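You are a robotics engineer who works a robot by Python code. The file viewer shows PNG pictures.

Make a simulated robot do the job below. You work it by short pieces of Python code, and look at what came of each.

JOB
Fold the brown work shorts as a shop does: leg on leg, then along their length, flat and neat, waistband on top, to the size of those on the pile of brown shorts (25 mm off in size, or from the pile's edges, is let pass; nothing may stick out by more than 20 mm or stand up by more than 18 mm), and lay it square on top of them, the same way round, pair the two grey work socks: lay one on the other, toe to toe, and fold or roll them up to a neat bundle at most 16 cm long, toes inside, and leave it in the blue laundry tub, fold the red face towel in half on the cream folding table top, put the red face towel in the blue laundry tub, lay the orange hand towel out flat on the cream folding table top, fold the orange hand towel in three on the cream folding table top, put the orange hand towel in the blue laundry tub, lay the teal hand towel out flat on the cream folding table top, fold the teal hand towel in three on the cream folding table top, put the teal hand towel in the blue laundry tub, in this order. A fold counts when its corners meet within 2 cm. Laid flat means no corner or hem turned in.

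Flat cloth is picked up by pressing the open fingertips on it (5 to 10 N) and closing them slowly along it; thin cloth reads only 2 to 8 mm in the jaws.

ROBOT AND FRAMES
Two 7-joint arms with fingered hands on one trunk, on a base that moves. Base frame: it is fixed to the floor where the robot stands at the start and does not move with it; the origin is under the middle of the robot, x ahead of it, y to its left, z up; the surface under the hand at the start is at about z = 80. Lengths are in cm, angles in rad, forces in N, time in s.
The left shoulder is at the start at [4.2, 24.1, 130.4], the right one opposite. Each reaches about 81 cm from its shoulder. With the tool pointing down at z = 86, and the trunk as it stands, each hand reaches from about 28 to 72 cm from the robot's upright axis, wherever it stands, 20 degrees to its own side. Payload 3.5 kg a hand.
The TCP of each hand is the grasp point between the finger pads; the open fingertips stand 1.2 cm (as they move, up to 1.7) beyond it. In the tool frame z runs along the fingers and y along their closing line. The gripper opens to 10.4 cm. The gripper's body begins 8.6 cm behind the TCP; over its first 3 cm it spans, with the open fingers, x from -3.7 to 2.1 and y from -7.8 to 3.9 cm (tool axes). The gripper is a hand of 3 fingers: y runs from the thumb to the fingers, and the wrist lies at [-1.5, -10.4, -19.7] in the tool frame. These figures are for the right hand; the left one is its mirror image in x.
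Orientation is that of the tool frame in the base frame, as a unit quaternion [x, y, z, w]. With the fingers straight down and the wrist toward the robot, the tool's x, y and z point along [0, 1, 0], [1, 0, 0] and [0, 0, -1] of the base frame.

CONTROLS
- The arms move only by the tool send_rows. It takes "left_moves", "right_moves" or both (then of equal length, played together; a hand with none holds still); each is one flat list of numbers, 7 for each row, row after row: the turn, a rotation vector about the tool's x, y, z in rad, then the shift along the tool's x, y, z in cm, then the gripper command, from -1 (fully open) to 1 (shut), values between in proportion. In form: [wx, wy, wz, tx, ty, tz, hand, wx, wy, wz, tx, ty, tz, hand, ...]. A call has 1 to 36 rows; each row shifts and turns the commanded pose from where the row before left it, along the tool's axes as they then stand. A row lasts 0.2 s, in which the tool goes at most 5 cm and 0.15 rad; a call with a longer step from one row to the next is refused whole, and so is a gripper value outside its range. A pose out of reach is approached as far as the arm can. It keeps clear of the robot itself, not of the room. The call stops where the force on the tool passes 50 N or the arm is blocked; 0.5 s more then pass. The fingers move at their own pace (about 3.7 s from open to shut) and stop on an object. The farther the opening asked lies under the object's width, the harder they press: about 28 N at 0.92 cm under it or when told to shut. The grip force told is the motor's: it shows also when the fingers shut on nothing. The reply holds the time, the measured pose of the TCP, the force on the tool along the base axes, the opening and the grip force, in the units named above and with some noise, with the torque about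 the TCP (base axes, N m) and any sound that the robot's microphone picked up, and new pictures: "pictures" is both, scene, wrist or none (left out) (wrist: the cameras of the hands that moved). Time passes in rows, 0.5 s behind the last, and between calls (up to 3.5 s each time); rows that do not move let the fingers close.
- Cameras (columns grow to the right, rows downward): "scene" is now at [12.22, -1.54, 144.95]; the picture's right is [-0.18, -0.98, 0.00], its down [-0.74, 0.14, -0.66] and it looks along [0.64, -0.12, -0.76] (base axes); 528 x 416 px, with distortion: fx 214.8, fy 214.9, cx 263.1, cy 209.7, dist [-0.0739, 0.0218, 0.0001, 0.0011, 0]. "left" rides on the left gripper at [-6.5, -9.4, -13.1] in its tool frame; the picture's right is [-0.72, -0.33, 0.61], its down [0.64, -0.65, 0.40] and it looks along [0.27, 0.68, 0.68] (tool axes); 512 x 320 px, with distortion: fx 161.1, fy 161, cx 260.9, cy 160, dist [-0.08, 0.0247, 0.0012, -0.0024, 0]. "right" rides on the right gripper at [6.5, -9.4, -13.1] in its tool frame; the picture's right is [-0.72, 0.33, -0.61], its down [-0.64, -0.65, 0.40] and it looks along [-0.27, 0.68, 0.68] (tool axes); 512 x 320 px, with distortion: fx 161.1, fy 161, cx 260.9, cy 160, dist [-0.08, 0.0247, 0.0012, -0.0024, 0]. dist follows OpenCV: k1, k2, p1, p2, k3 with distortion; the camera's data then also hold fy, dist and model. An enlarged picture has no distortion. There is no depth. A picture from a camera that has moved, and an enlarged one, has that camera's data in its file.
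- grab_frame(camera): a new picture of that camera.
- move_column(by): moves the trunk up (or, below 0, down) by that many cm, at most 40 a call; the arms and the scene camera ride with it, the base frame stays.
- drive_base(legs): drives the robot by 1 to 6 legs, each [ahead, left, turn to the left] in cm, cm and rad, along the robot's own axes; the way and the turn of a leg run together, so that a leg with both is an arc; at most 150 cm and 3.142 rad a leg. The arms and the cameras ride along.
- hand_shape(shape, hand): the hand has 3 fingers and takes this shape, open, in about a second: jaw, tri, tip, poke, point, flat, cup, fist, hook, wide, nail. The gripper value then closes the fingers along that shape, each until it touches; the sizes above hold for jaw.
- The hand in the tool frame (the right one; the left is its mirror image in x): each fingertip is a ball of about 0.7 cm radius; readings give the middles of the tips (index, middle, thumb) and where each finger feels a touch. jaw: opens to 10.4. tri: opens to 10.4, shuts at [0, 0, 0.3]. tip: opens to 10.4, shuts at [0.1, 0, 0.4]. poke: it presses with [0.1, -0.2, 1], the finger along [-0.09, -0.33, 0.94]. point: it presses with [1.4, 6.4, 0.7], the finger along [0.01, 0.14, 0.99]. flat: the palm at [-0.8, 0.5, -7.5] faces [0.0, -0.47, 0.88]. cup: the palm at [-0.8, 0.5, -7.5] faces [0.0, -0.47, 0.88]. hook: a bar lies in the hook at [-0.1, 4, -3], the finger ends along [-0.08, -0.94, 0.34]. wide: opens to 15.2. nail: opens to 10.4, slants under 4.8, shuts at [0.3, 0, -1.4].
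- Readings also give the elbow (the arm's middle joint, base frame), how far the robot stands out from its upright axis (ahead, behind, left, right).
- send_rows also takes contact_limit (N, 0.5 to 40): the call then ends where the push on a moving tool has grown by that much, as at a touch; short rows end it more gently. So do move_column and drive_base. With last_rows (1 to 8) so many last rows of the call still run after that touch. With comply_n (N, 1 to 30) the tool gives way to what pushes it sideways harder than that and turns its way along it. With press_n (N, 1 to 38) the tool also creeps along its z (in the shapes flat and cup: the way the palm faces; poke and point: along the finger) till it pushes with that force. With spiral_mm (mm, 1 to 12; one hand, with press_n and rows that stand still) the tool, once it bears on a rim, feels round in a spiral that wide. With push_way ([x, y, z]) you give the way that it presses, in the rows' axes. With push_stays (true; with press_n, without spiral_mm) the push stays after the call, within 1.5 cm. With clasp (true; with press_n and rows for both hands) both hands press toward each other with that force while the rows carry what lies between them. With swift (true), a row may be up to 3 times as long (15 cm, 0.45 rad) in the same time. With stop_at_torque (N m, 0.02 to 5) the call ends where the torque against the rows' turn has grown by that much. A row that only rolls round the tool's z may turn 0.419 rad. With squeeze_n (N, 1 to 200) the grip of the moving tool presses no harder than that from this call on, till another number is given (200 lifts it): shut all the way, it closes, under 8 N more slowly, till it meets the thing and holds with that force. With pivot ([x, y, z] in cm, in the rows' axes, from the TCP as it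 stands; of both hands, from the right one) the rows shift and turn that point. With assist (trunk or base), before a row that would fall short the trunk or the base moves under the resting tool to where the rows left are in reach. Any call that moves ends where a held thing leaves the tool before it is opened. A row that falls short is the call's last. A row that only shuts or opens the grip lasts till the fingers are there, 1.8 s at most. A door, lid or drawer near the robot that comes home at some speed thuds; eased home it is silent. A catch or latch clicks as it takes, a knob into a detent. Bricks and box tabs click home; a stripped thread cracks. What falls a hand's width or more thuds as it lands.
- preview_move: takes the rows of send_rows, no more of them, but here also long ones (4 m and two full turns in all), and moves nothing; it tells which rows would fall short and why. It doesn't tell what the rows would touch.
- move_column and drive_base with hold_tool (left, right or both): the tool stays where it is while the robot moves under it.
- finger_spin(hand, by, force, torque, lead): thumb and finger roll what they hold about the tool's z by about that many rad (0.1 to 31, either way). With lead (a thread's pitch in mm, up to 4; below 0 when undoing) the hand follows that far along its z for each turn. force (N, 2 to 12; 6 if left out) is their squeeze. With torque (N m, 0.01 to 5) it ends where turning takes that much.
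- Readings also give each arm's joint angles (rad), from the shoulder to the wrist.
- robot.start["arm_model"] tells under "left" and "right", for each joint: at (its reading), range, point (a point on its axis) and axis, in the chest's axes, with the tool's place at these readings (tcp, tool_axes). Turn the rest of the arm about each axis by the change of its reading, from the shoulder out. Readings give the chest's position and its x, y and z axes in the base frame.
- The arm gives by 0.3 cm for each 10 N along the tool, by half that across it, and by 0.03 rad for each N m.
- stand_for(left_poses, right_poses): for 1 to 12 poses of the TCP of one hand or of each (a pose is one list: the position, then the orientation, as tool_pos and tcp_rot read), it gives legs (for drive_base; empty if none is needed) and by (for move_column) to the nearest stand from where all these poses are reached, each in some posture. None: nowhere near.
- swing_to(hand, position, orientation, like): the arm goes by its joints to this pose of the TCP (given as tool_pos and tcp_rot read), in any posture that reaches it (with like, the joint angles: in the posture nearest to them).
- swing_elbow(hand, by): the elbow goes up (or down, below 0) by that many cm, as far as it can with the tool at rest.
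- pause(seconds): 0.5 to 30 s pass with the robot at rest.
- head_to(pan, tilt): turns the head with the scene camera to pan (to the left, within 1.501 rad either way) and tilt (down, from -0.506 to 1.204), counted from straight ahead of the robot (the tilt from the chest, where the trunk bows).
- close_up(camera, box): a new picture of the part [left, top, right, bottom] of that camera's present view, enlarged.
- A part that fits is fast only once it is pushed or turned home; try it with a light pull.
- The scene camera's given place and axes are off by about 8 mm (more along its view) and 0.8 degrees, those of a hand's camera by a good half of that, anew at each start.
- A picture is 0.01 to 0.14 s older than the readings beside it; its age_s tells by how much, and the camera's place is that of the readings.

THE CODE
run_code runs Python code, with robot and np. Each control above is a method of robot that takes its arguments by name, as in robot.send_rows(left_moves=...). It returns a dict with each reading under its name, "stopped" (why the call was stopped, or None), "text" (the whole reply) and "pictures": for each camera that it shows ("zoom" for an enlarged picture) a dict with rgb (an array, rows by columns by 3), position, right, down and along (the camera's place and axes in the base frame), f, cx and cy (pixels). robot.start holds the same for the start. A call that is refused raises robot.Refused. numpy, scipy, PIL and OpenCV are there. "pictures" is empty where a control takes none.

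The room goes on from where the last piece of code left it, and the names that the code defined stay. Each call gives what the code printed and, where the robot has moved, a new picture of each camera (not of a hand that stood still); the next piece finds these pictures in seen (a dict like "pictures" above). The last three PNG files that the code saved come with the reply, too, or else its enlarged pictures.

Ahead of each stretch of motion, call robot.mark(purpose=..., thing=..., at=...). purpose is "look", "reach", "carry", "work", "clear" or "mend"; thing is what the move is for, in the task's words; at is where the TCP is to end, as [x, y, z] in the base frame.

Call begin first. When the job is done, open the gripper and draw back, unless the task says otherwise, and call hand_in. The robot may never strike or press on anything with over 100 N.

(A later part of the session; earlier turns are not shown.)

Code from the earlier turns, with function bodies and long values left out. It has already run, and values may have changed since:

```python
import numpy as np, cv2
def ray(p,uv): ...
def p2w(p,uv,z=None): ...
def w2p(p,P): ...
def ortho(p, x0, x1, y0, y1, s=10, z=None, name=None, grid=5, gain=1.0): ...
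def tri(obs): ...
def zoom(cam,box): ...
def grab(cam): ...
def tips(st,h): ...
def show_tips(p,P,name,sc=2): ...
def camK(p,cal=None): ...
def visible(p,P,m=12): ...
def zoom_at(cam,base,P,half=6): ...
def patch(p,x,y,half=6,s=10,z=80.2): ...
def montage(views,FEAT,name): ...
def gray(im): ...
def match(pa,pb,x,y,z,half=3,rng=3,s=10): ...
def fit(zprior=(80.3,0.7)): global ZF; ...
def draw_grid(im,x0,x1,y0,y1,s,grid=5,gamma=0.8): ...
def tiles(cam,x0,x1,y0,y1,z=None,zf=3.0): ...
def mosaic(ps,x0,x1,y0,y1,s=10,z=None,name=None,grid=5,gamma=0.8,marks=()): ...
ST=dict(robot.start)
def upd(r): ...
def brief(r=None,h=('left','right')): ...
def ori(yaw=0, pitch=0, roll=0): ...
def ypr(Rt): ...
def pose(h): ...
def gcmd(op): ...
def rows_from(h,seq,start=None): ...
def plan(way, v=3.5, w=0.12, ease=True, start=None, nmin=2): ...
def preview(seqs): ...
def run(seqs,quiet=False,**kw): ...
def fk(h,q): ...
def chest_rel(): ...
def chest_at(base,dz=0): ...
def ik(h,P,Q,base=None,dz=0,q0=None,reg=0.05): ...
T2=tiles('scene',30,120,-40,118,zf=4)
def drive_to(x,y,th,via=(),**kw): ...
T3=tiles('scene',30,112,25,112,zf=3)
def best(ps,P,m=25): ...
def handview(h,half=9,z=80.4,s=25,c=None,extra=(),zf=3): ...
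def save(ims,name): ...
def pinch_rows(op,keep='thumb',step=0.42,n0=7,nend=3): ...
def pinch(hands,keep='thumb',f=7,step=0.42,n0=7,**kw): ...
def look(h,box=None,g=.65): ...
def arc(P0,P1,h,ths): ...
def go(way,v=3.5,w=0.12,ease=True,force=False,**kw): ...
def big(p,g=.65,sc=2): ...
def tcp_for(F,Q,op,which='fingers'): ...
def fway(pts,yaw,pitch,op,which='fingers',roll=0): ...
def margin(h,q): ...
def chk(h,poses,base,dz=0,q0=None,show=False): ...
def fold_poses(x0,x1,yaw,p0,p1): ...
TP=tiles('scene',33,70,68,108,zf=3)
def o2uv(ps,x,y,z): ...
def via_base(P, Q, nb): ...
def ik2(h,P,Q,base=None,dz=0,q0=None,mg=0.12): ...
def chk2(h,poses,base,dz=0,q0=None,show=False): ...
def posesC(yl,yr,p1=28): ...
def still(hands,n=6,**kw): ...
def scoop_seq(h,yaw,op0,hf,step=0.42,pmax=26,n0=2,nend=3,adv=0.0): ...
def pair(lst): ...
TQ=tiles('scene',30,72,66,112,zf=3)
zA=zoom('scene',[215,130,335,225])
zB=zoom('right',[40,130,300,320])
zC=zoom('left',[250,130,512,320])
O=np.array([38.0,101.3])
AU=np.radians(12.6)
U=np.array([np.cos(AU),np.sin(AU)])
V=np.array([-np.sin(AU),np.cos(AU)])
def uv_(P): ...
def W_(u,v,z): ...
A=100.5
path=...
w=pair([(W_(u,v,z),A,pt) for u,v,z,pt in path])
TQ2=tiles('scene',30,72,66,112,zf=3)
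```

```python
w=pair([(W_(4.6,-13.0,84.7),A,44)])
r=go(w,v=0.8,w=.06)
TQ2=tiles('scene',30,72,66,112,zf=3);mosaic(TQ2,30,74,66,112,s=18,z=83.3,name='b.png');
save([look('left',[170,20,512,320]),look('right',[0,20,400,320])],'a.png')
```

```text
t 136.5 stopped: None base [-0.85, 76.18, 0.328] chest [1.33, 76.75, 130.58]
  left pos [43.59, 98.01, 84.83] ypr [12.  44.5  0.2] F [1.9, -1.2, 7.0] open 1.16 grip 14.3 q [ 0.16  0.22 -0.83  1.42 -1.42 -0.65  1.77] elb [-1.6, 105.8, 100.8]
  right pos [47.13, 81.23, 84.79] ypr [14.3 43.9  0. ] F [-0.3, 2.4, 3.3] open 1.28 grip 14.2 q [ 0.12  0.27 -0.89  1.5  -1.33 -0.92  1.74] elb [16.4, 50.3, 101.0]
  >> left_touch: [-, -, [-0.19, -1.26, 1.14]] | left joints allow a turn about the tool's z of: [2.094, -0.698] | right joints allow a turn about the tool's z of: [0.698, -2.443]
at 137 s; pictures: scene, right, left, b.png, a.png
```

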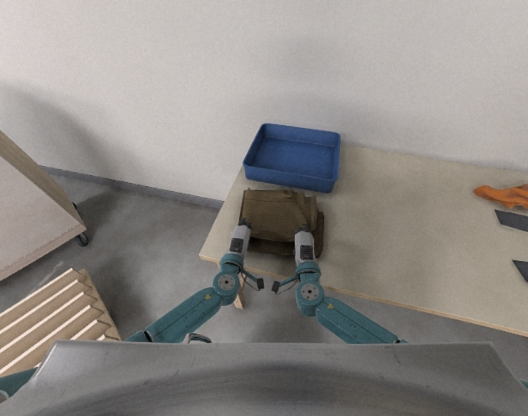

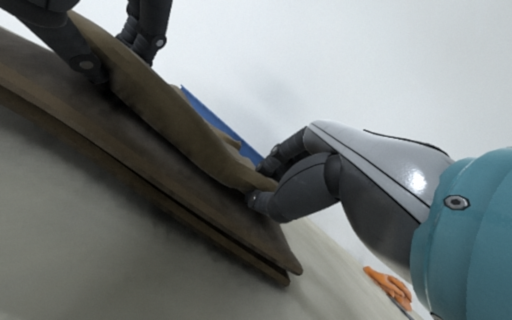

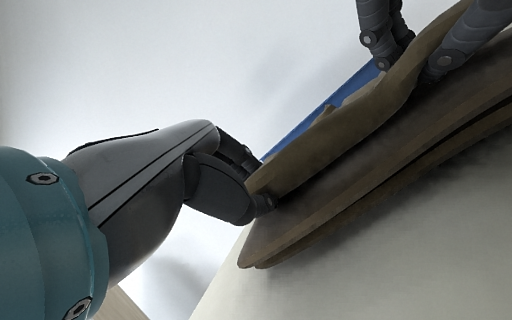

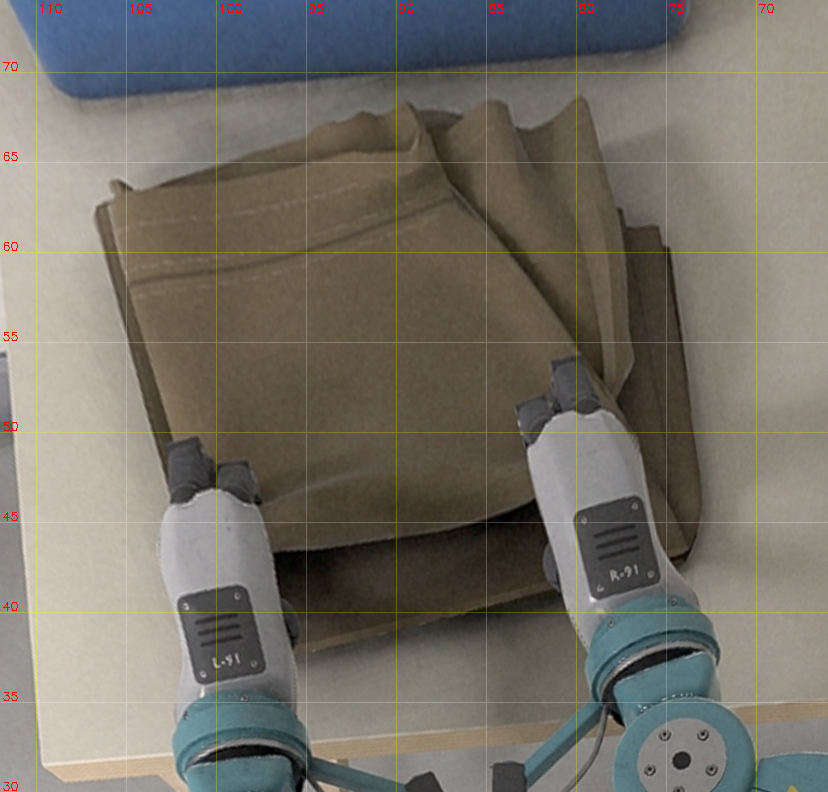

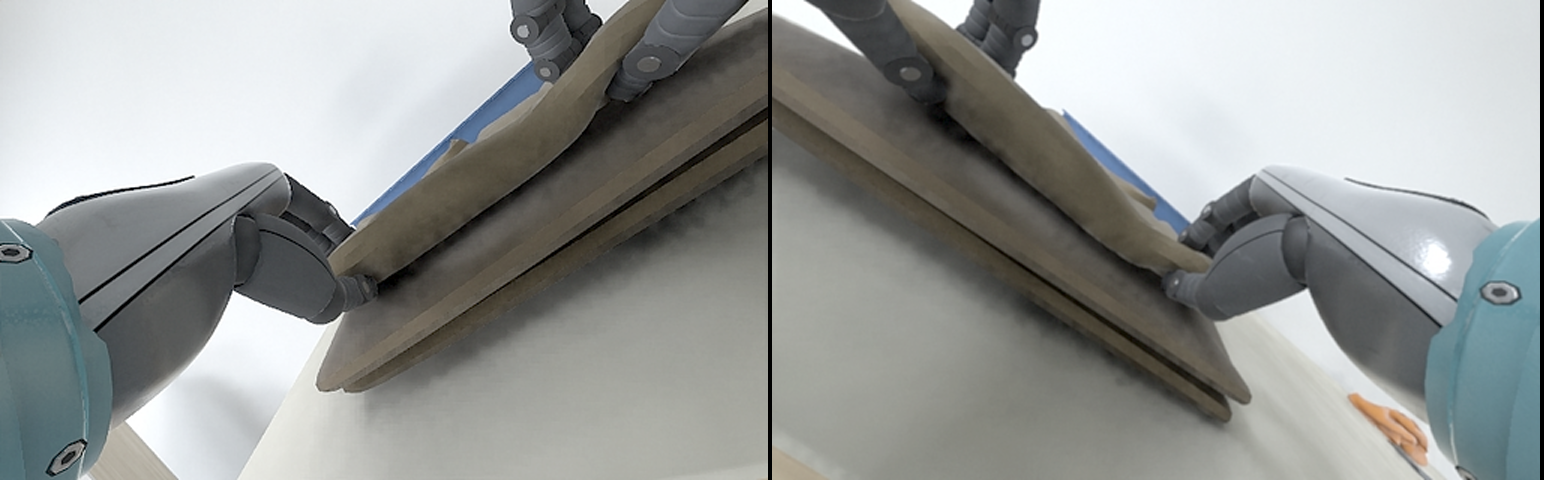

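```python
robot.mark(purpose='clear',thing='brown work shorts',at=[34,100,93])
way={}
for h,sg in (('left',1),('right',-1)):
    p,Q=pose(h);y=Q.apply([0,1,0]);b=np.r_[-U,0];s=np.r_[V,0]*sg
    p1=p+[0,0,0.35]+y*1.3
    way[h]=[(p1,Q,3.8),(p1+b*3.5+[0,0,.1],Q,4.2),(p1+b*7.5+[0,0,.8],Q,4.2),(p1+b*9+s*3+[0,0,8],ori(12+(0 if h=='left' else 10),28),4.2)]
r=go(way,v=1.5)
TQ3=tiles('scene',30,72,66,112,zf=4);mosaic(TQ3,30,74,66,112,s=20,z=84,name='b.png',gamma=.65);
save([look('left',[170,20,512,320]),look('right',[0,20,400,320])],'a.png')
```

```text
t 141.5 stopped: None base [-0.86, 76.18, 0.328] chest [1.32, 76.75, 130.57]
  left pos [34.93, 99.18, 93.94] ypr [12.1 27.7  0.2] F [-0.7, 0.3, 1.6] open 4.18 grip 0.1 q [ 0.05  0.46 -0.8   2.17 -0.55 -1.05  0.95] elb [-6.7, 111.6, 102.5]
  right pos [39.82, 76.53, 93.99] ypr [22.3 28.3 -0.2] F [-1.4, 0.4, 0.4] open 4.03 grip 0.1 q [-0.02  0.55 -0.83  2.26 -0.65 -1.11  1.07] elb [15.3, 41.5, 103.5]
  >> left joints allow a turn about the tool's z of: [5.411, -0.698] | right joints allow a turn about the tool's z of: [0.873, -5.585]
at 141 s; pictures: scene, right, left, b.png, a.png
```

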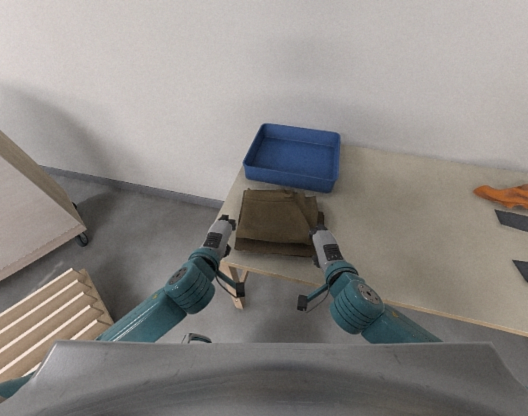

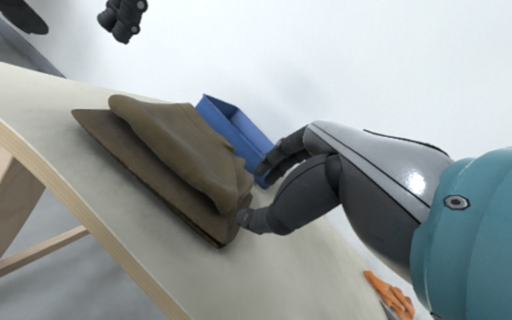

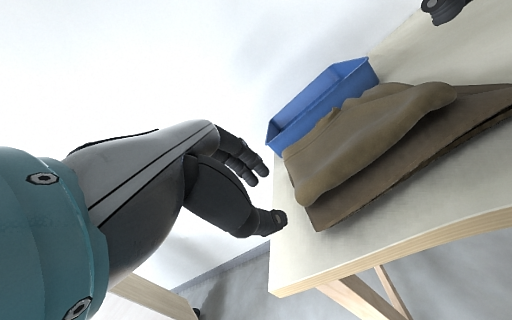

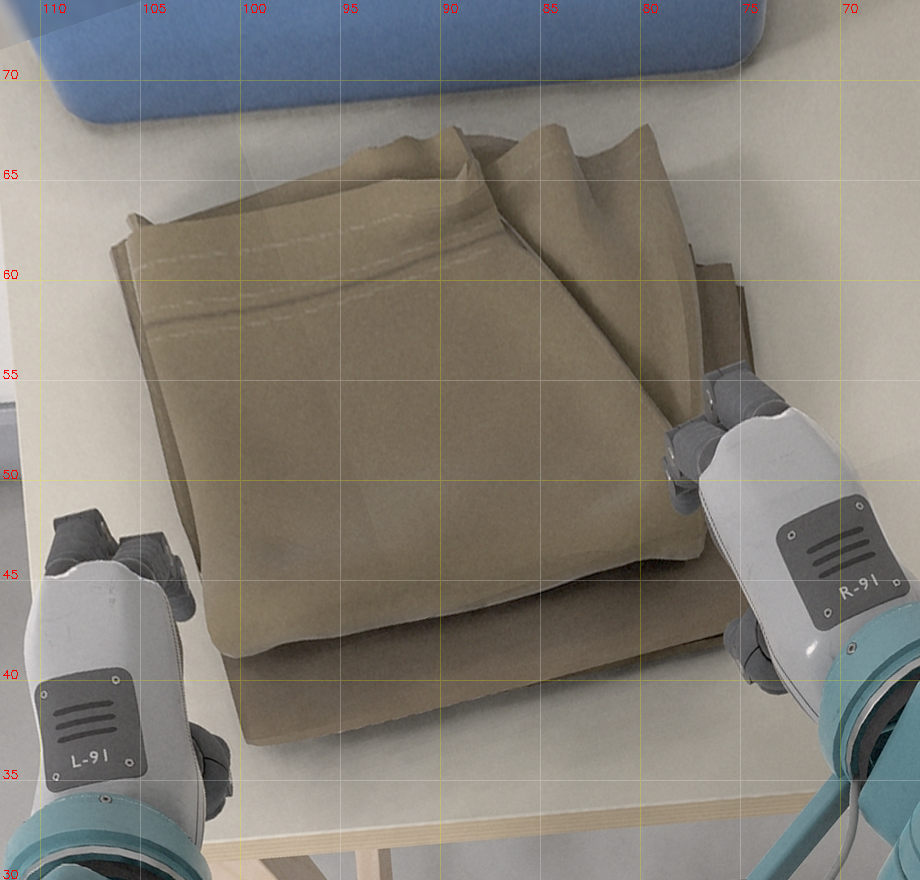

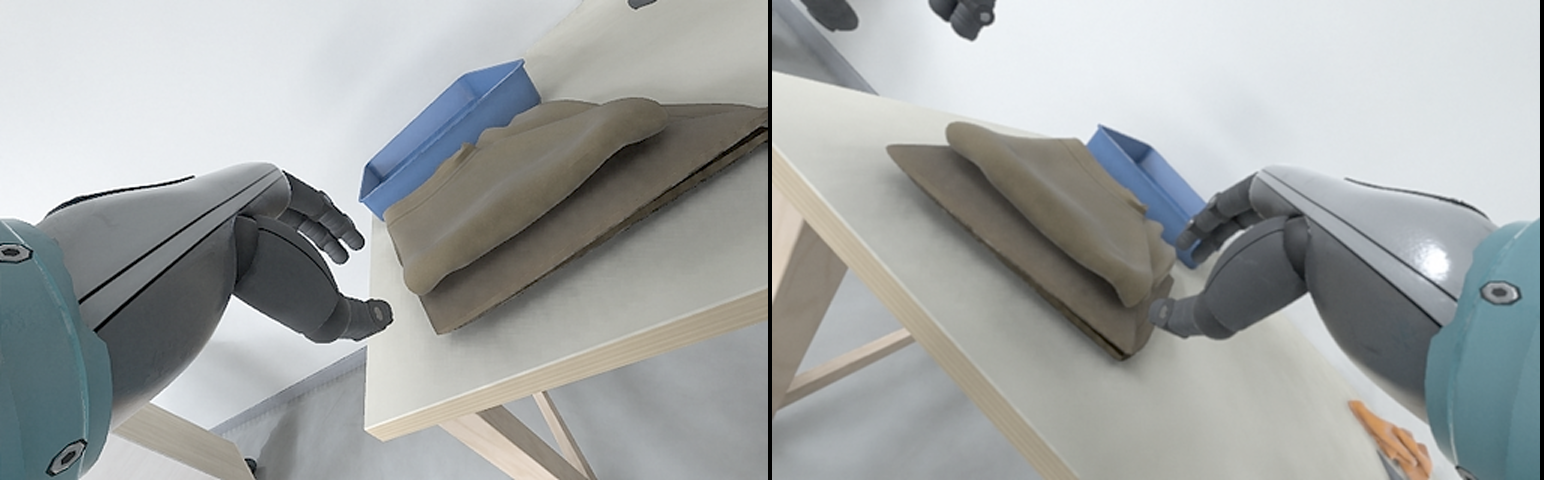

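```python
zA=zoom('scene',[232,180,330,262]);zB=zoom('right',[60,80,270,255]);zC=zoom('left',[270,70,500,240])
save([big(zA,sc=2.2,g=.6)],'a.png');save([big(zB,sc=2.4)],'b.png');save([big(zC,sc=2.4)],'c.png')
```

```text
at 141 s; pictures: a.png, b.png, c.png
```

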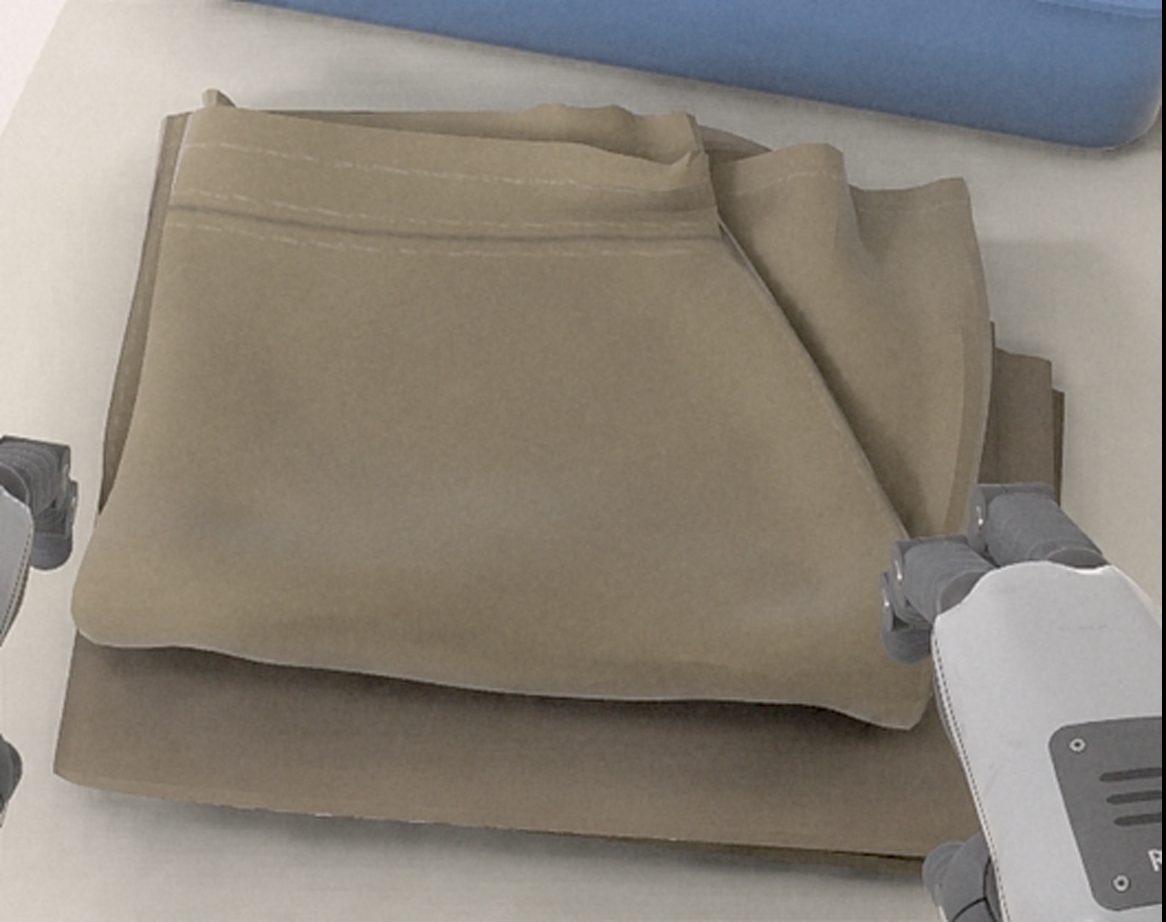

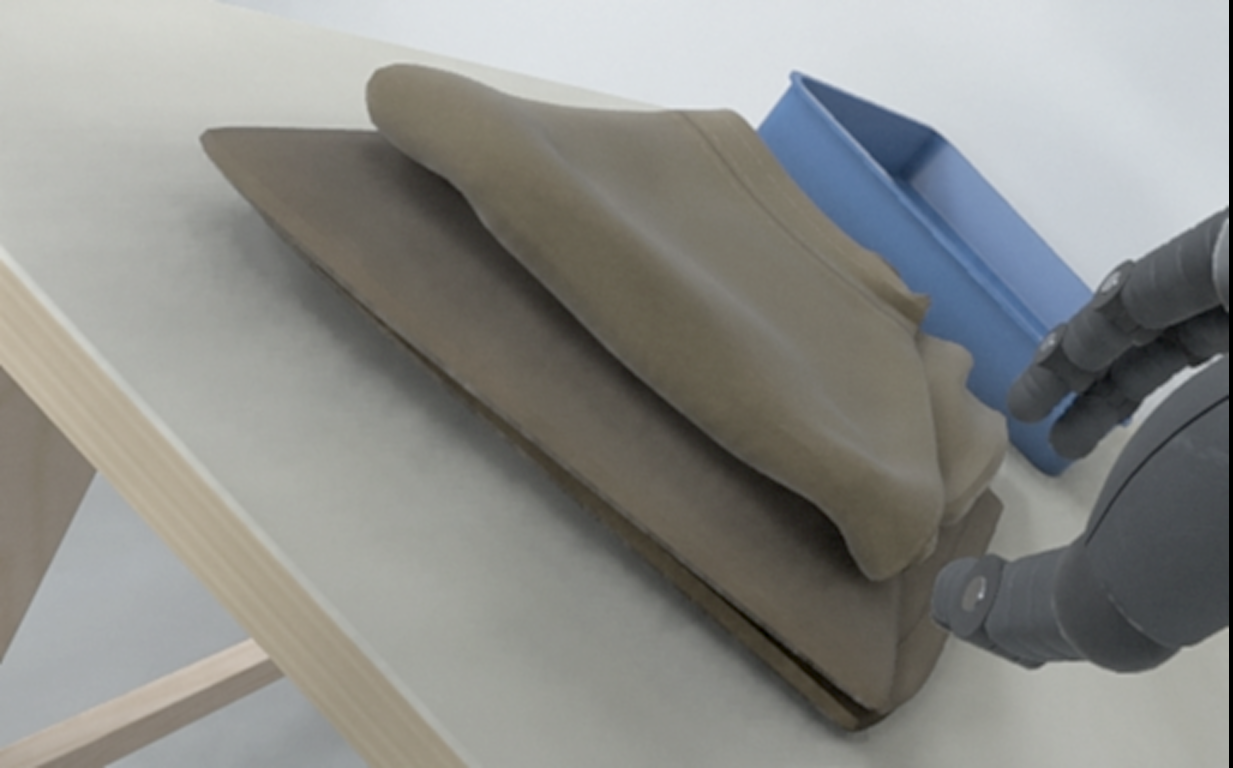

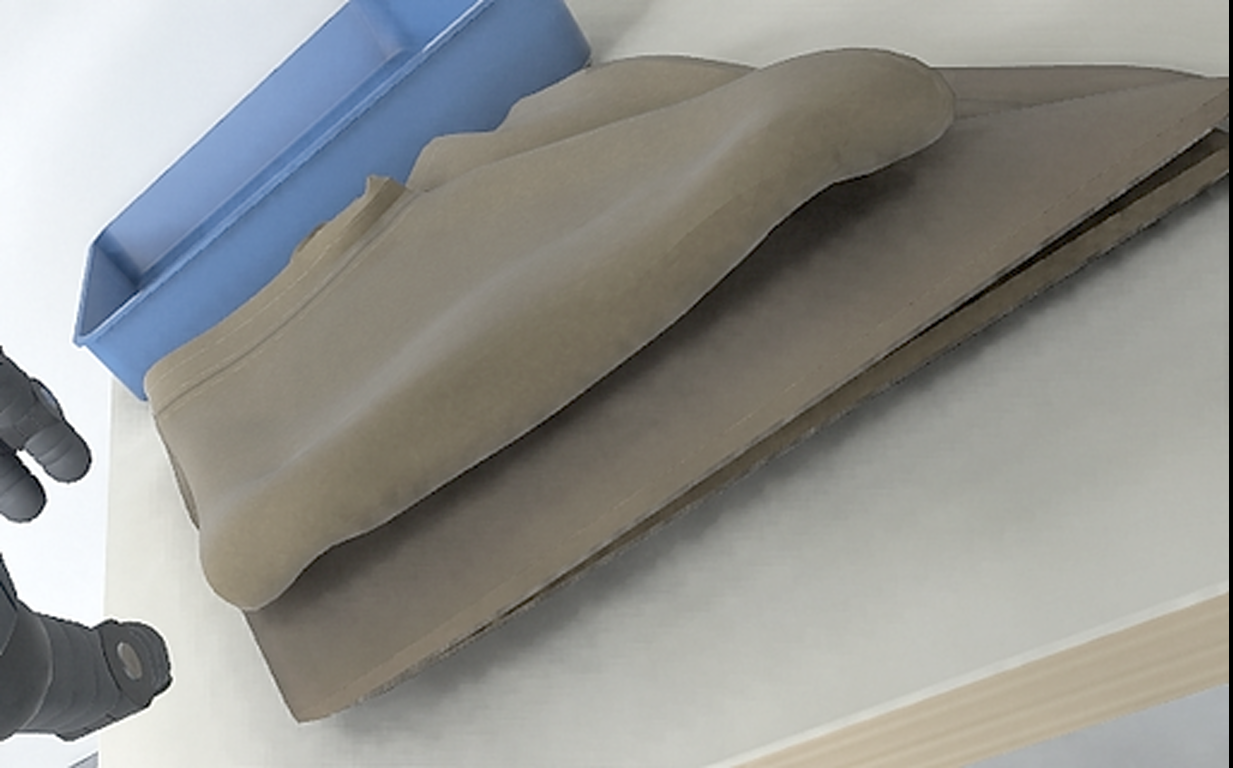

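```python
def T3v(a=None,b=None,c=None,sc=(2.2,2.4,2.4)):
    o=[(p,((q[0]+.5)/s-.5,(q[1]+.5)/s-.5)) for p,q,s in zip((zA,zB,zC),(a,b,c),sc) if q is not None];X,e=tri(o);return uv_(X),e
for n,q in {'noseL':((85,620),(372,95),(240,595)),'noseR':((912,722),(880,575),(950,105)),'pile creaseL':((55,772),(202,135),(298,720)),'kink':((700,152),(928,297),(370,178)),'hem ridge':((828,145),(965,350),(437,138)),'hem outer':((963,179),(1003,418),(515,105)),'waistL':((193,112),(735,112),(147,378)),'band seam L':((170,206),(680,112),(155,415)),'band seam R':((720,237),(915,335),(410,195)),'pile hemA/B':((1050,360),(1003,505),None),'pile creaseR':(None,(878,712),(1228,80))}.items(): print(n,*T3v(*q))
```

```text
noseL [ 2.73 -1.54 85.21] [0.07, 0.17, 0.12]
noseR [  2.6  -25.29  84.59] [0.16, 0.19, 0.19]
pile creaseL [-0.85 -1.06 82.84] [0.09, 0.07, 0.15]
kink [ 21.53 -18.27  87.24] [0.24, 0.1, 0.16]
hem ridge [ 23.6  -22.56  85.75] [0.31, 0.34, 0.03]
hem outer [ 24.96 -27.56  83.52] [0.31, 0.01, 0.32]
waistL [22.01 -1.88 86.8 ] [0.31, 0.3, 0.01]
band seam L [18.39 -1.38 85.98] [0.09, 0.14, 0.19]
band seam R [ 19.68 -19.14  85.55] [0.38, 0.16, 0.51]
pile hemA/B [ 18.33 -30.62  81.98] [0.11, 0.11]
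pile creaseR [  0.34 -28.31  82.24] [0.33, 0.33]
at 141 s; pictures: none, as the robot has not moved
```

```python
robot.mark(purpose='mend',thing='brown work shorts (hem corner)',at=list(W_(16,-41,86)))
r=go({'right':[(W_(4,-35,92),ori(40,32),4.2),(W_(16,-41,86),ori(62,40),4.2)]},v=3)
zB=zoom('right',[110,40,300,220]);save([big(zB,sc=2.6,g=.55)],'b.png')
zA=zoom('scene',[232,180,330,262]);save([big(zA,sc=2.2,g=.6)],'a.png')
```

```text
t 144.3 stopped: None base [-0.86, 76.18, 0.328] chest [1.29, 76.73, 130.61]
  right pos [62.54, 64.78, 85.89] ypr [61.6 40.2  0.5] F [-1.9, 1.1, 1.5] open 4.03 grip 0.0 q [ 0.62  0.6  -0.66  0.61 -0.5   0.92  1.09] elb [30.9, 45.1, 109.7]
  >> right joints allow a turn about the tool's z of: [3.665, 0.0]
at 144 s; pictures: scene, right, b.png, a.png
```

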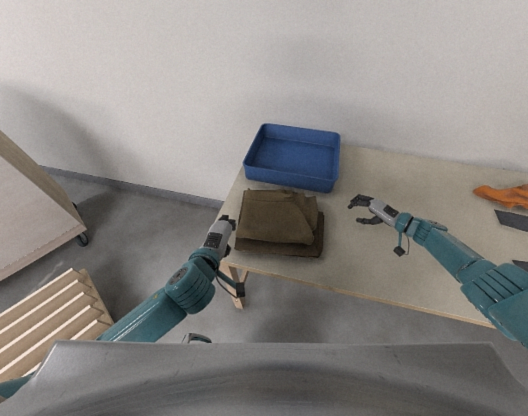

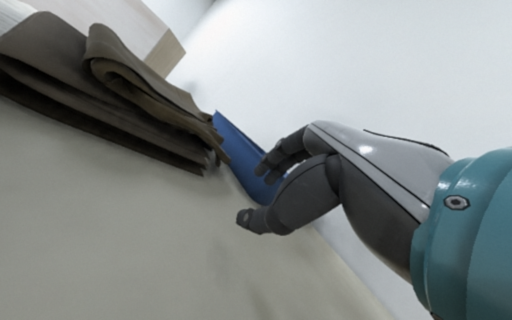

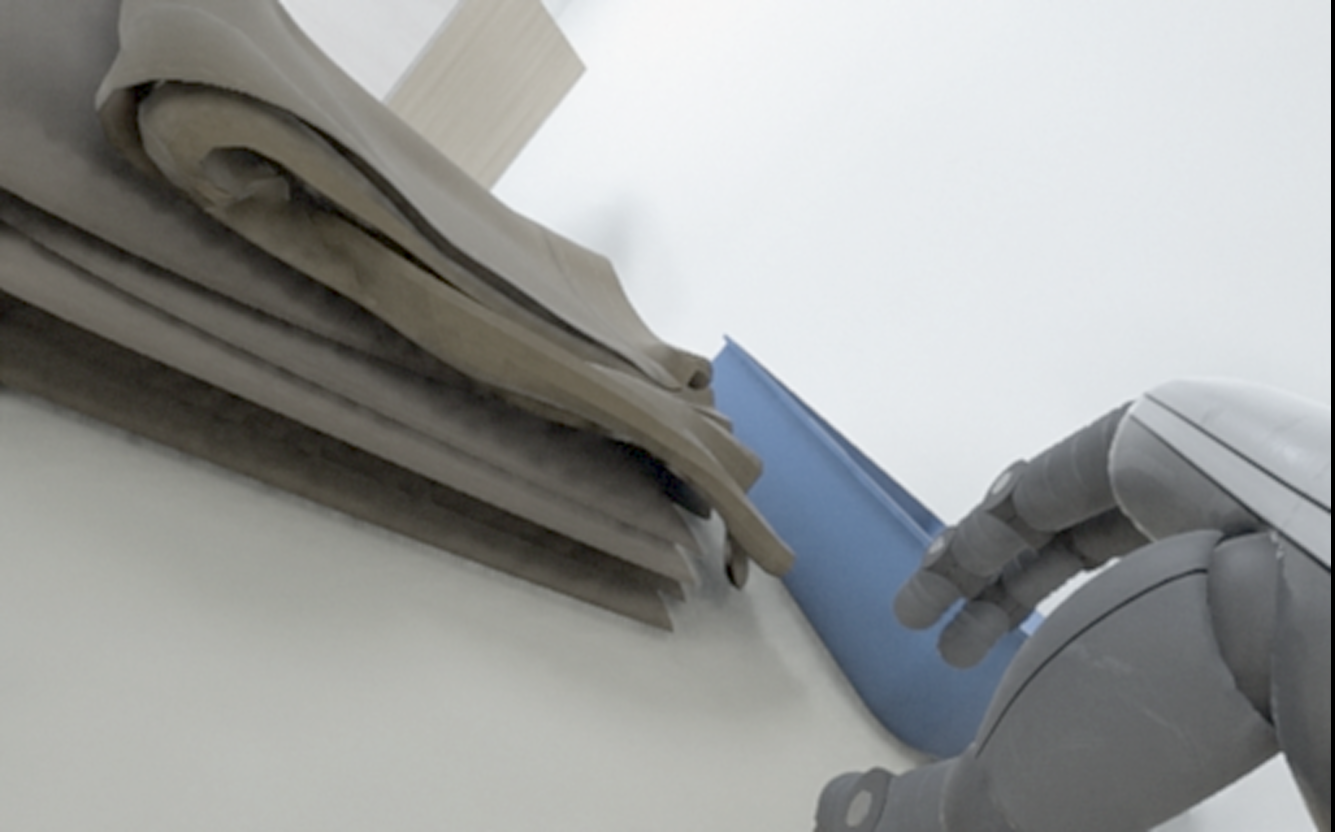

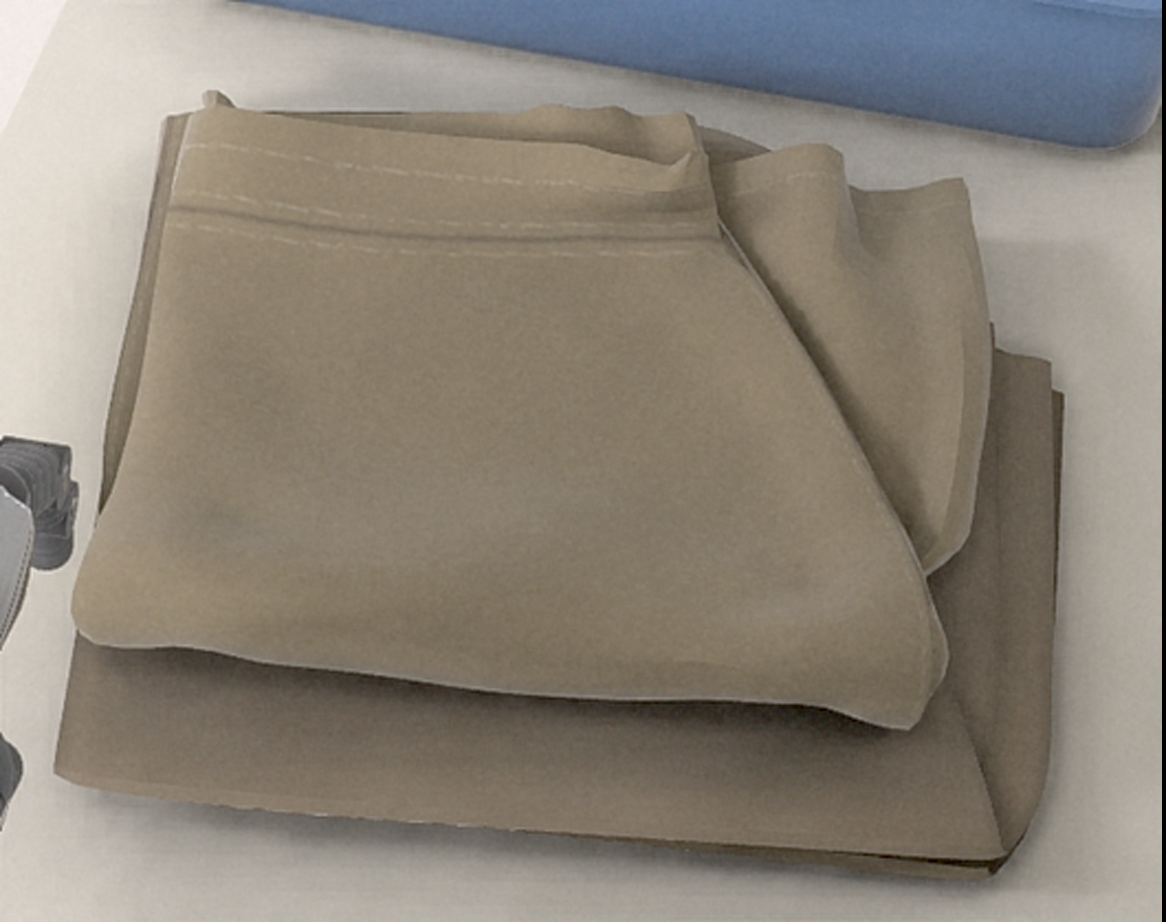

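```python
zB2=zoom('right',[170,100,255,180]);save([big(zB2,sc=2.6,g=.45)],'b.png')
print('cam',uv_(camK(zB)[3]))
def along(p,px,sc,us):
    c,v=ray(p,((px[0]+.5)/sc-.5,(px[1]+.5)/sc-.5));v=v[0];c_=uv_(c);d=np.array([v[:2]@U,v[:2]@V,v[2]])
    return np.array([c_+d*(u-c_[0])/d[0] for u in us])
for n,px in {'lower corner':(737,588),'upper corner':(790,570),'pile hemA':(685,545),'pile hemC':(672,628),'nose top':(125,20),'outer nose':(100,105),'inner nose':(140,130)}.items():
    print(n,along(zB,px,2.6,[18,22,24,26] if 'nose' not in n else [2.5,3.5,4.5]).round(1).tolist())
```

```text
cam [  1.21 -48.48  89.85]
lower corner [[18.0, -32.7, 83.1], [22.0, -28.9, 81.4], [24.0, -27.0, 80.6], [26.0, -25.1, 79.8]]
upper corner [[18.0, -33.9, 84.9], [22.0, -30.4, 83.7], [24.0, -28.6, 83.1], [26.0, -26.9, 82.5]]
pile hemA [[18.0, -29.4, 82.4], [22.0, -24.8, 80.6], [24.0, -22.6, 79.7], [26.0, -20.3, 78.8]]
pile hemC [[18.0, -31.6, 80.3], [22.0, -27.6, 78.0], [24.0, -25.6, 76.9], [26.0, -23.6, 75.8]]
nose top [[2.5, -15.1, 84.1], [3.5, 10.9, 79.7], [4.5, 36.8, 75.3]]
outer nose [[2.5, -24.7, 84.0], [3.5, -6.2, 79.4], [4.5, 12.4, 74.9]]
inner nose [[2.5, -32.3, 85.9], [3.5, -19.8, 82.8], [4.5, -7.3, 79.7]]
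at 144 s; pictures: b.png
```

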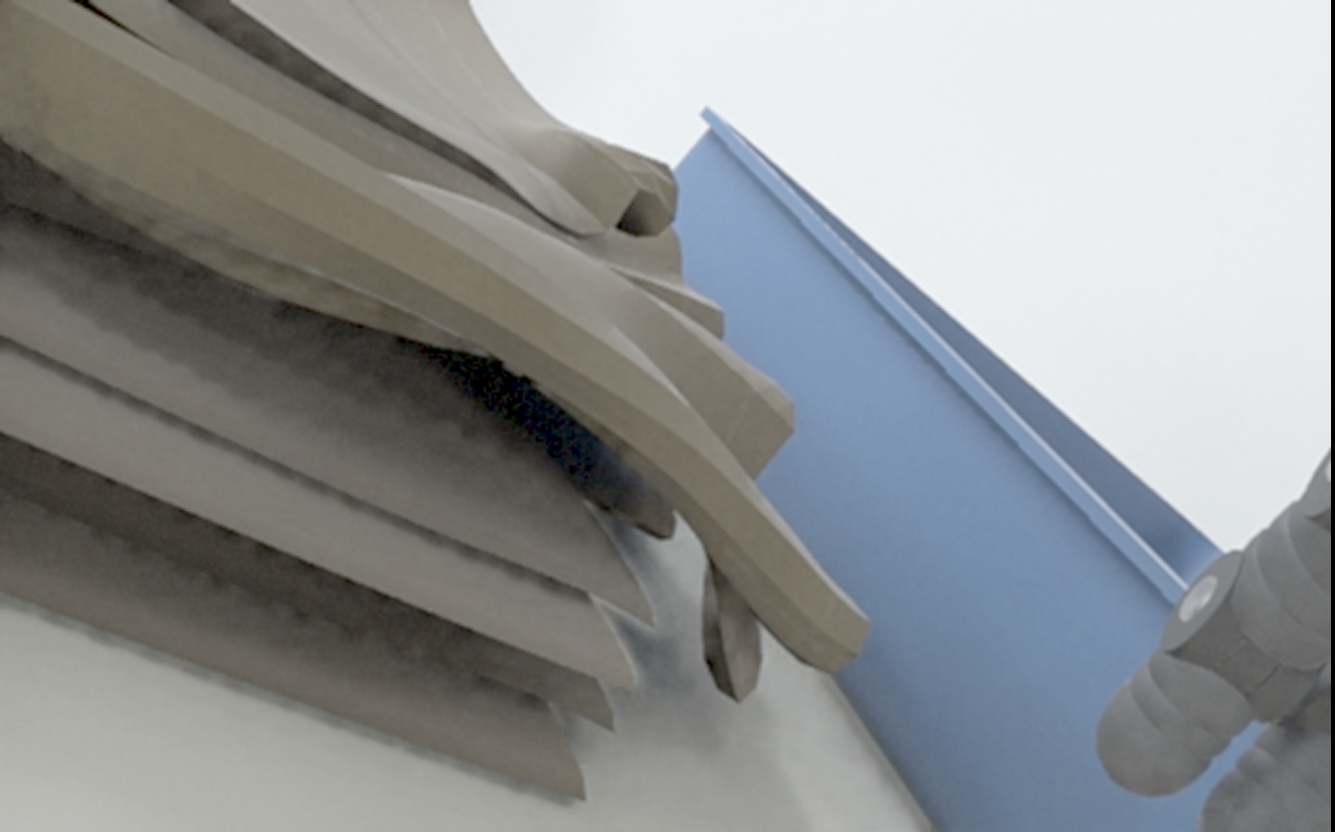

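```python
robot.mark(purpose='mend',thing='brown work shorts (crease)',at=list(W_(4,-22.8,85)))
PT=83.1
way={'left':[(W_(-2,-2.5,92),ori(12.6,22),4.6),(W_(2,-4.2,90),ori(12.6,16),5),(W_(3.9,-4.6,87.5),ori(12.6,13),5),(W_(3.9,-4.6,85.1),ori(12.6,13),5)],
     'right':[(W_(10,-37,90),ori(42,30),4.6),(W_(4.5,-27,90.5),ori(18,18),5),(W_(3.9,-22.8,87.5),ori(12.6,13),5),(W_(3.9,-22.8,85.1),ori(12.6,13),5)]}
r=go(way,v=2.6)
for h in('left','right'): print([uv_(t).round(1).tolist() for t in tips(ST,h)])
save([look('left'),look('right')],'a.png')
```

```text
t 147.4 stopped: None base [-0.86, 76.18, 0.328] chest [1.28, 76.74, 130.63]
  left pos [42.95, 97.65, 85.17] ypr [12.7 13.3 -0.3] F [-1.5, 0.9, 2.7] open 4.86 grip 0.1 q [ 0.33  0.23 -0.82  1.64 -0.27 -1.01  0.86] elb [3.0, 108.0, 102.3]
  right pos [46.79, 79.86, 85.09] ypr [12.8 13.2 -0.3] F [-0.9, 0.2, 1.7] open 4.81 grip 0.1 q [ 0.51  0.48 -1.16  1.76 -0.26 -1.26  1.36] elb [27.1, 48.1, 105.7]
  >> left_touch: [-, -, [-0.29, -3.56, 1.22]] | left joints allow a turn about the tool's z of: [2.967, -0.698] | right joints allow a turn about the tool's z of: [1.745, -1.396]
[[7.1, -5.3, 85.5], [7.2, -3.5, 85.4], [1.0, -4.5, 84.2]]
[[7.1, -22.3, 85.4], [7.1, -23.9, 85.5], [0.8, -22.9, 84.0]]
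at 148 s; pictures: scene, right, left, a.png
```

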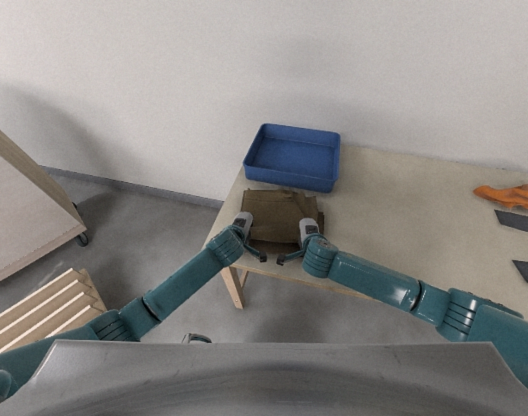

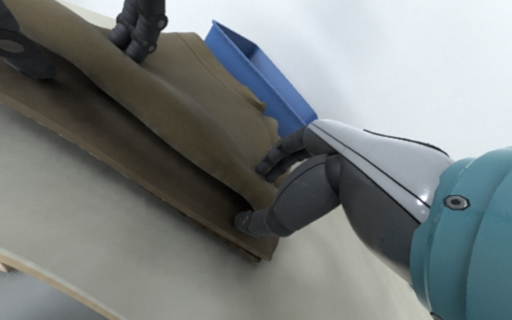

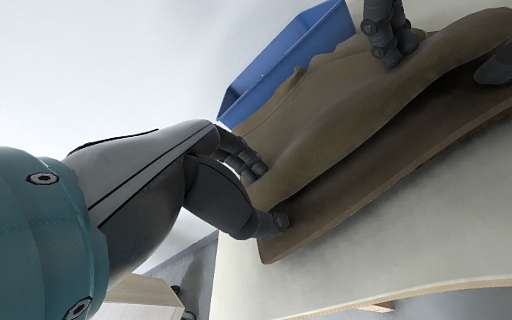

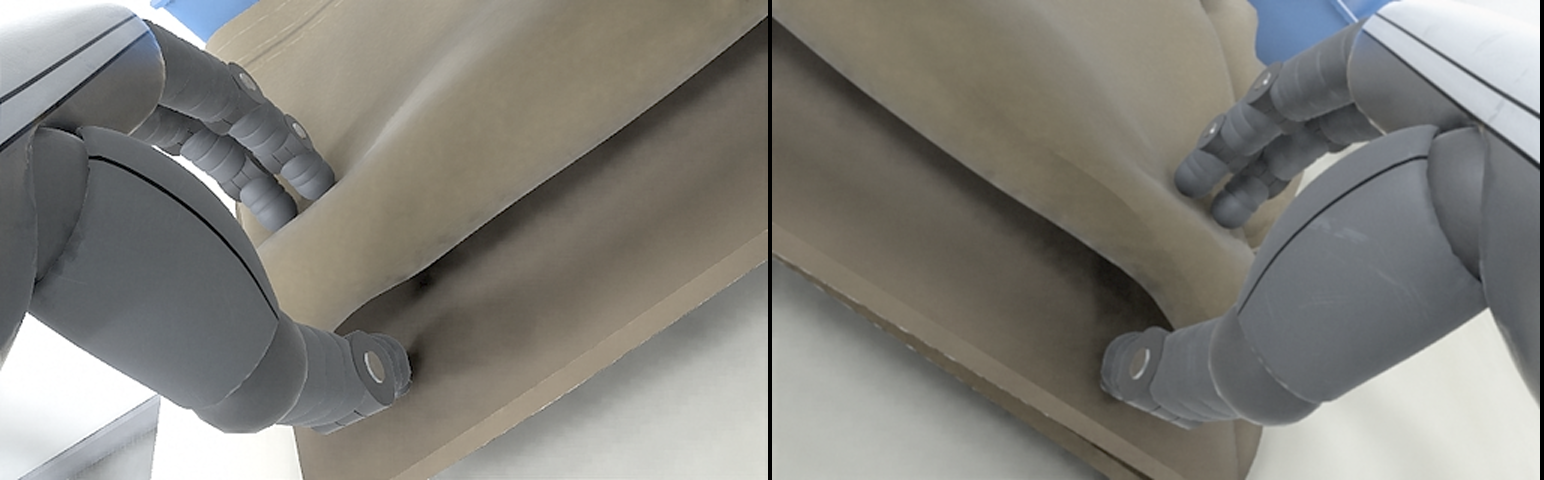

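```python
def grasp_between(h,yaw,Fw,Tw,op0,op1=0,oe_min=1.1,step=0.45,nend=3):
    # fingertips go from where they are to Fw, the thumb keeps the height Tw; returns a row sequence
    F0=tips(ST,h)[:2].mean(0);p0,Q0=pose(h);Fx=(Q0.inv().apply(F0-p0))[0];out=[];n=int(np.ceil((op0-op1)/step))
    for i in list(range(1,n+1))+[n]*nend:
        op=op0+(op1-op0)*i/n;oe=max(op,oe_min);f=(op0-oe)/(op0-max(op1,oe_min));F=F0+(np.array(Fw)-F0)*f
        pt=np.degrees(np.arcsin(np.clip((F[2]-Tw)/(oe+1.45),-.9,.9)));Q=ori(yaw,pt)
        out.append((F-Q.apply([Fx,oe/2+0.72,0.36]),Q,op))
    return out
sq={h:grasp_between(h,12.6,tips(ST,h)[:2].mean(0)+np.r_[-0.3*U,0.35],84.35,5) for h in('left','right')}
print([ypr(s[-1][1]) for s in sq.values()])
r=run(sq,squeeze_n=8)
d={'left':np.r_[-4.4*U+0.0*V,0.25],'right':np.r_[-4.4*U-1.6*V,0.25]}
r=go({h:[(pose(h)[0]+d[h],ori(12.6,42),0)] for h in d},v=0.8)
TQ4=tiles('scene',30,72,66,112,zf=4);mosaic(TQ4,30,74,66,112,s=20,z=84,name='b.png',gamma=.65);
save([look('left',[170,20,512,320]),look('right',[0,20,400,320])],'a.png')
```

```text
[array([12.6, 34.5, -0. ]), array([12.6 , 33.77,  0.  ])]
t 151.6 stopped: None base [-0.86, 76.18, 0.328] chest [1.25, 76.72, 130.6]
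  left pos [44.39, 97.99, 85.39] ypr [12.5 34.3 -0. ] F [-2.7, -1.2, 4.5] open 1.74 grip 8.8 q [ 0.17  0.18 -0.75  1.53 -0.92 -0.65  1.26] elb [-0.8, 105.2, 100.9]
  right pos [48.29, 80.23, 85.35] ypr [12.4 33.5  0.3] F [-3.0, -0.1, 3.9] open 1.33 grip 8.4 q [ 0.42  0.45 -1.23  1.64 -0.79 -1.18  1.66] elb [24.7, 48.2, 104.2]
  >> left joints allow a turn about the tool's z of: [5.76, -0.349] | right joints allow a turn about the tool's z of: [1.396, -2.094]
t 153.5 stopped: None base [-0.86, 76.18, 0.328] chest [1.31, 76.76, 130.61]
  left pos [40.25, 96.78, 85.6] ypr [12.3 41.9 -0.1] F [0.5, -4.2, 3.5] open 1.65 grip 8.3 q [ 0.01  0.2  -0.74  1.59 -1.34 -0.62  1.57] elb [-5.5, 104.3, 100.5]
  right pos [44.43, 77.92, 85.6] ypr [12.9 41.9 -0.2] F [-2.6, 5.6, 1.1] open 1.24 grip 7.9 q [ 0.32  0.5  -1.3   1.68 -1.06 -1.27  1.81] elb [22.2, 45.9, 103.7]
  >> left joints allow a turn about the tool's z of: [2.269, -0.524] | right joints allow a turn about the tool's z of: [1.571, -2.443]
at 154 s; pictures: scene, right, left, b.png, a.png
```

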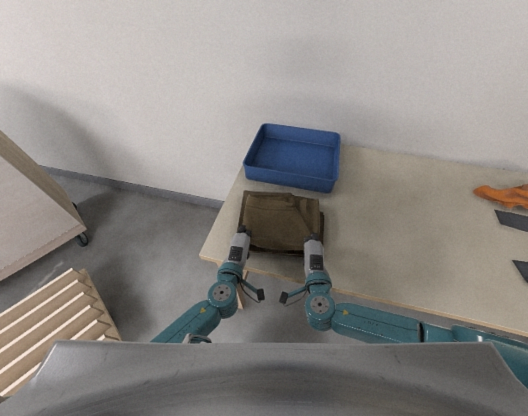

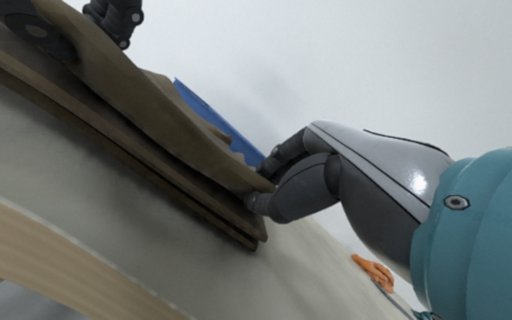

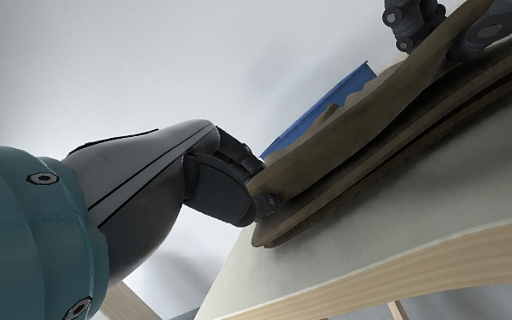

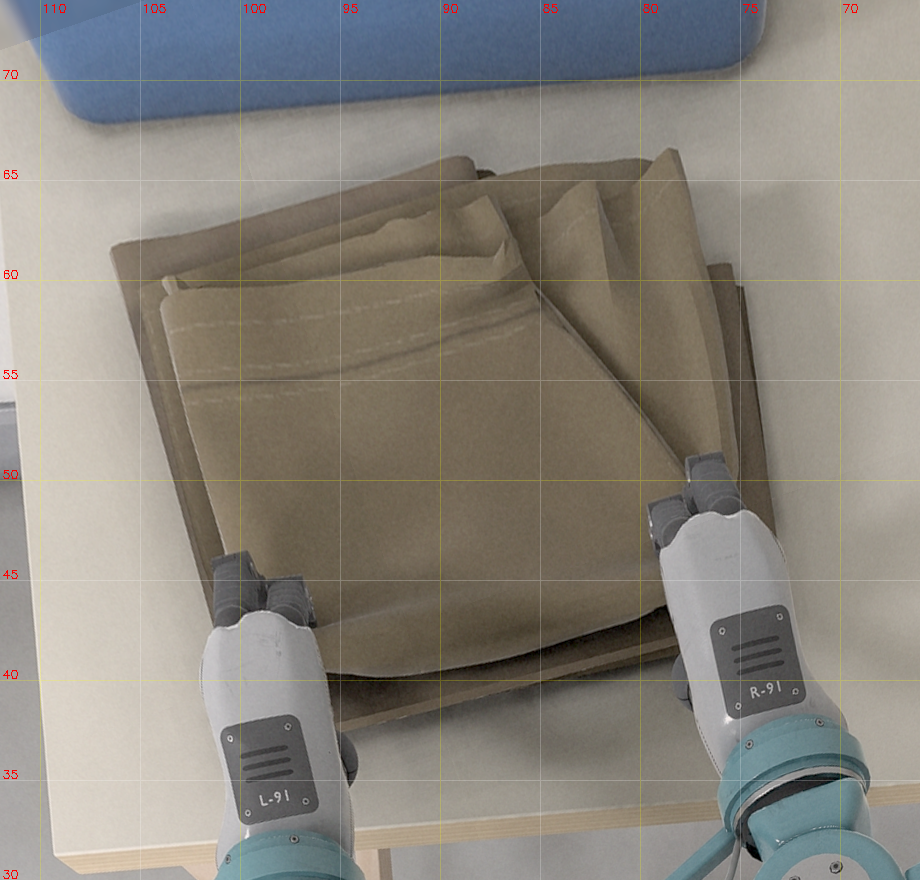

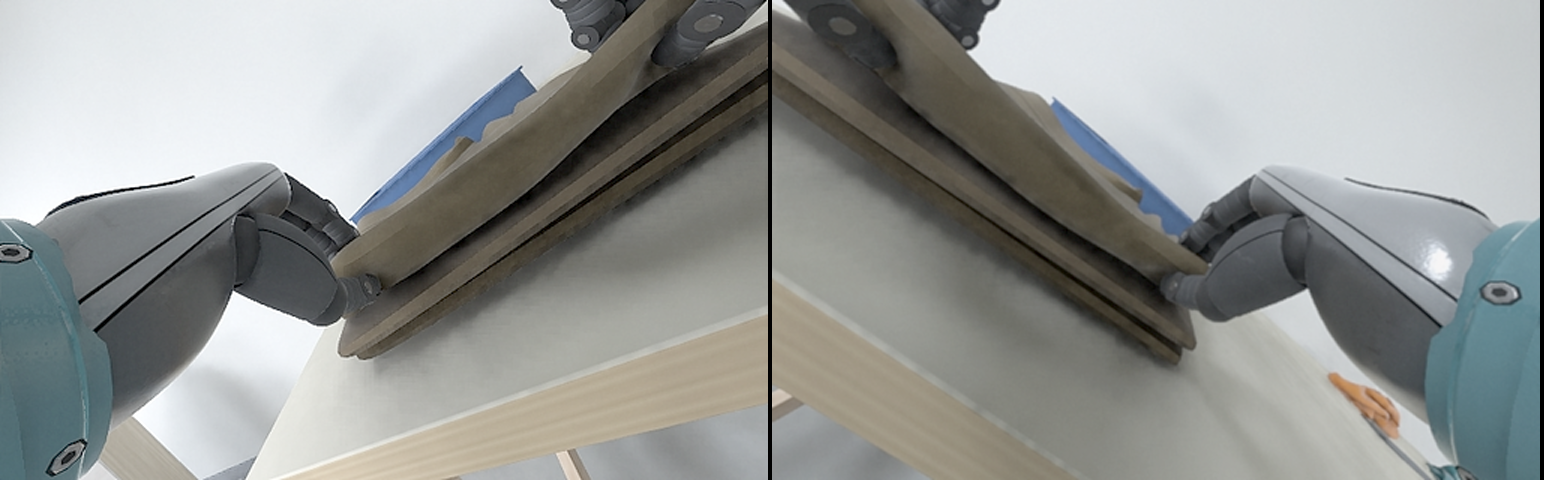

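```python
way={}
for h,sg in (('left',1),('right',-1)):
    p,Q=pose(h);y=Q.apply([0,1,0]);b=np.r_[-U,0];s=np.r_[V,0]*sg
    p0=p+b*1.0+(np.r_[V*0.3,0] if h=='right' else 0);p1=p0+y*1.3
    way[h]=[(p0,Q,0),(p1,Q,3.8),(p1+b*3+[0,0,-.4],Q,4.2),(p1+b*6.5+[0,0,.2],Q,4.2),(p1+b*6.5+[0,0,7],ori(12.6,28),4.2)]
r=go(way,v=1.5)
TQ4=tiles('scene',30,72,66,112,zf=4);mosaic(TQ4,30,74,66,112,s=20,z=84,name='b.png',gamma=.65);
zA=zoom('scene',[232,180,330,262]);zB=zoom('right',[60,60,290,255]);zC=zoom('left',[250,60,500,250])
save([big(zB,sc=1.6),big(zC,sc=1.6)],'a.png')
```

```text
t 158.3 stopped: None base [-0.86, 76.18, 0.328] chest [1.3, 76.75, 130.58]
  left pos [33.76, 95.55, 93.42] ypr [12.6 28.2  0. ] F [-1.3, 0.3, 1.8] open 4.1 grip 0.0 q [-0.08  0.3  -0.77  2.16 -0.69 -1.    0.87] elb [-8.9, 106.0, 101.0]
  right pos [37.98, 76.56, 93.37] ypr [12.6 27.9  0.3] F [-1.9, 0.5, 1.4] open 4.09 grip 0.1 q [ 0.27  0.59 -1.24  2.22 -0.74 -1.51  1.39] elb [21.8, 43.0, 104.6]
  >> left joints allow a turn about the tool's z of: [5.585, -0.349] | right joints allow a turn about the tool's z of: [1.222, -5.76]
at 158 s; pictures: scene, right, left, b.png, a.png
```

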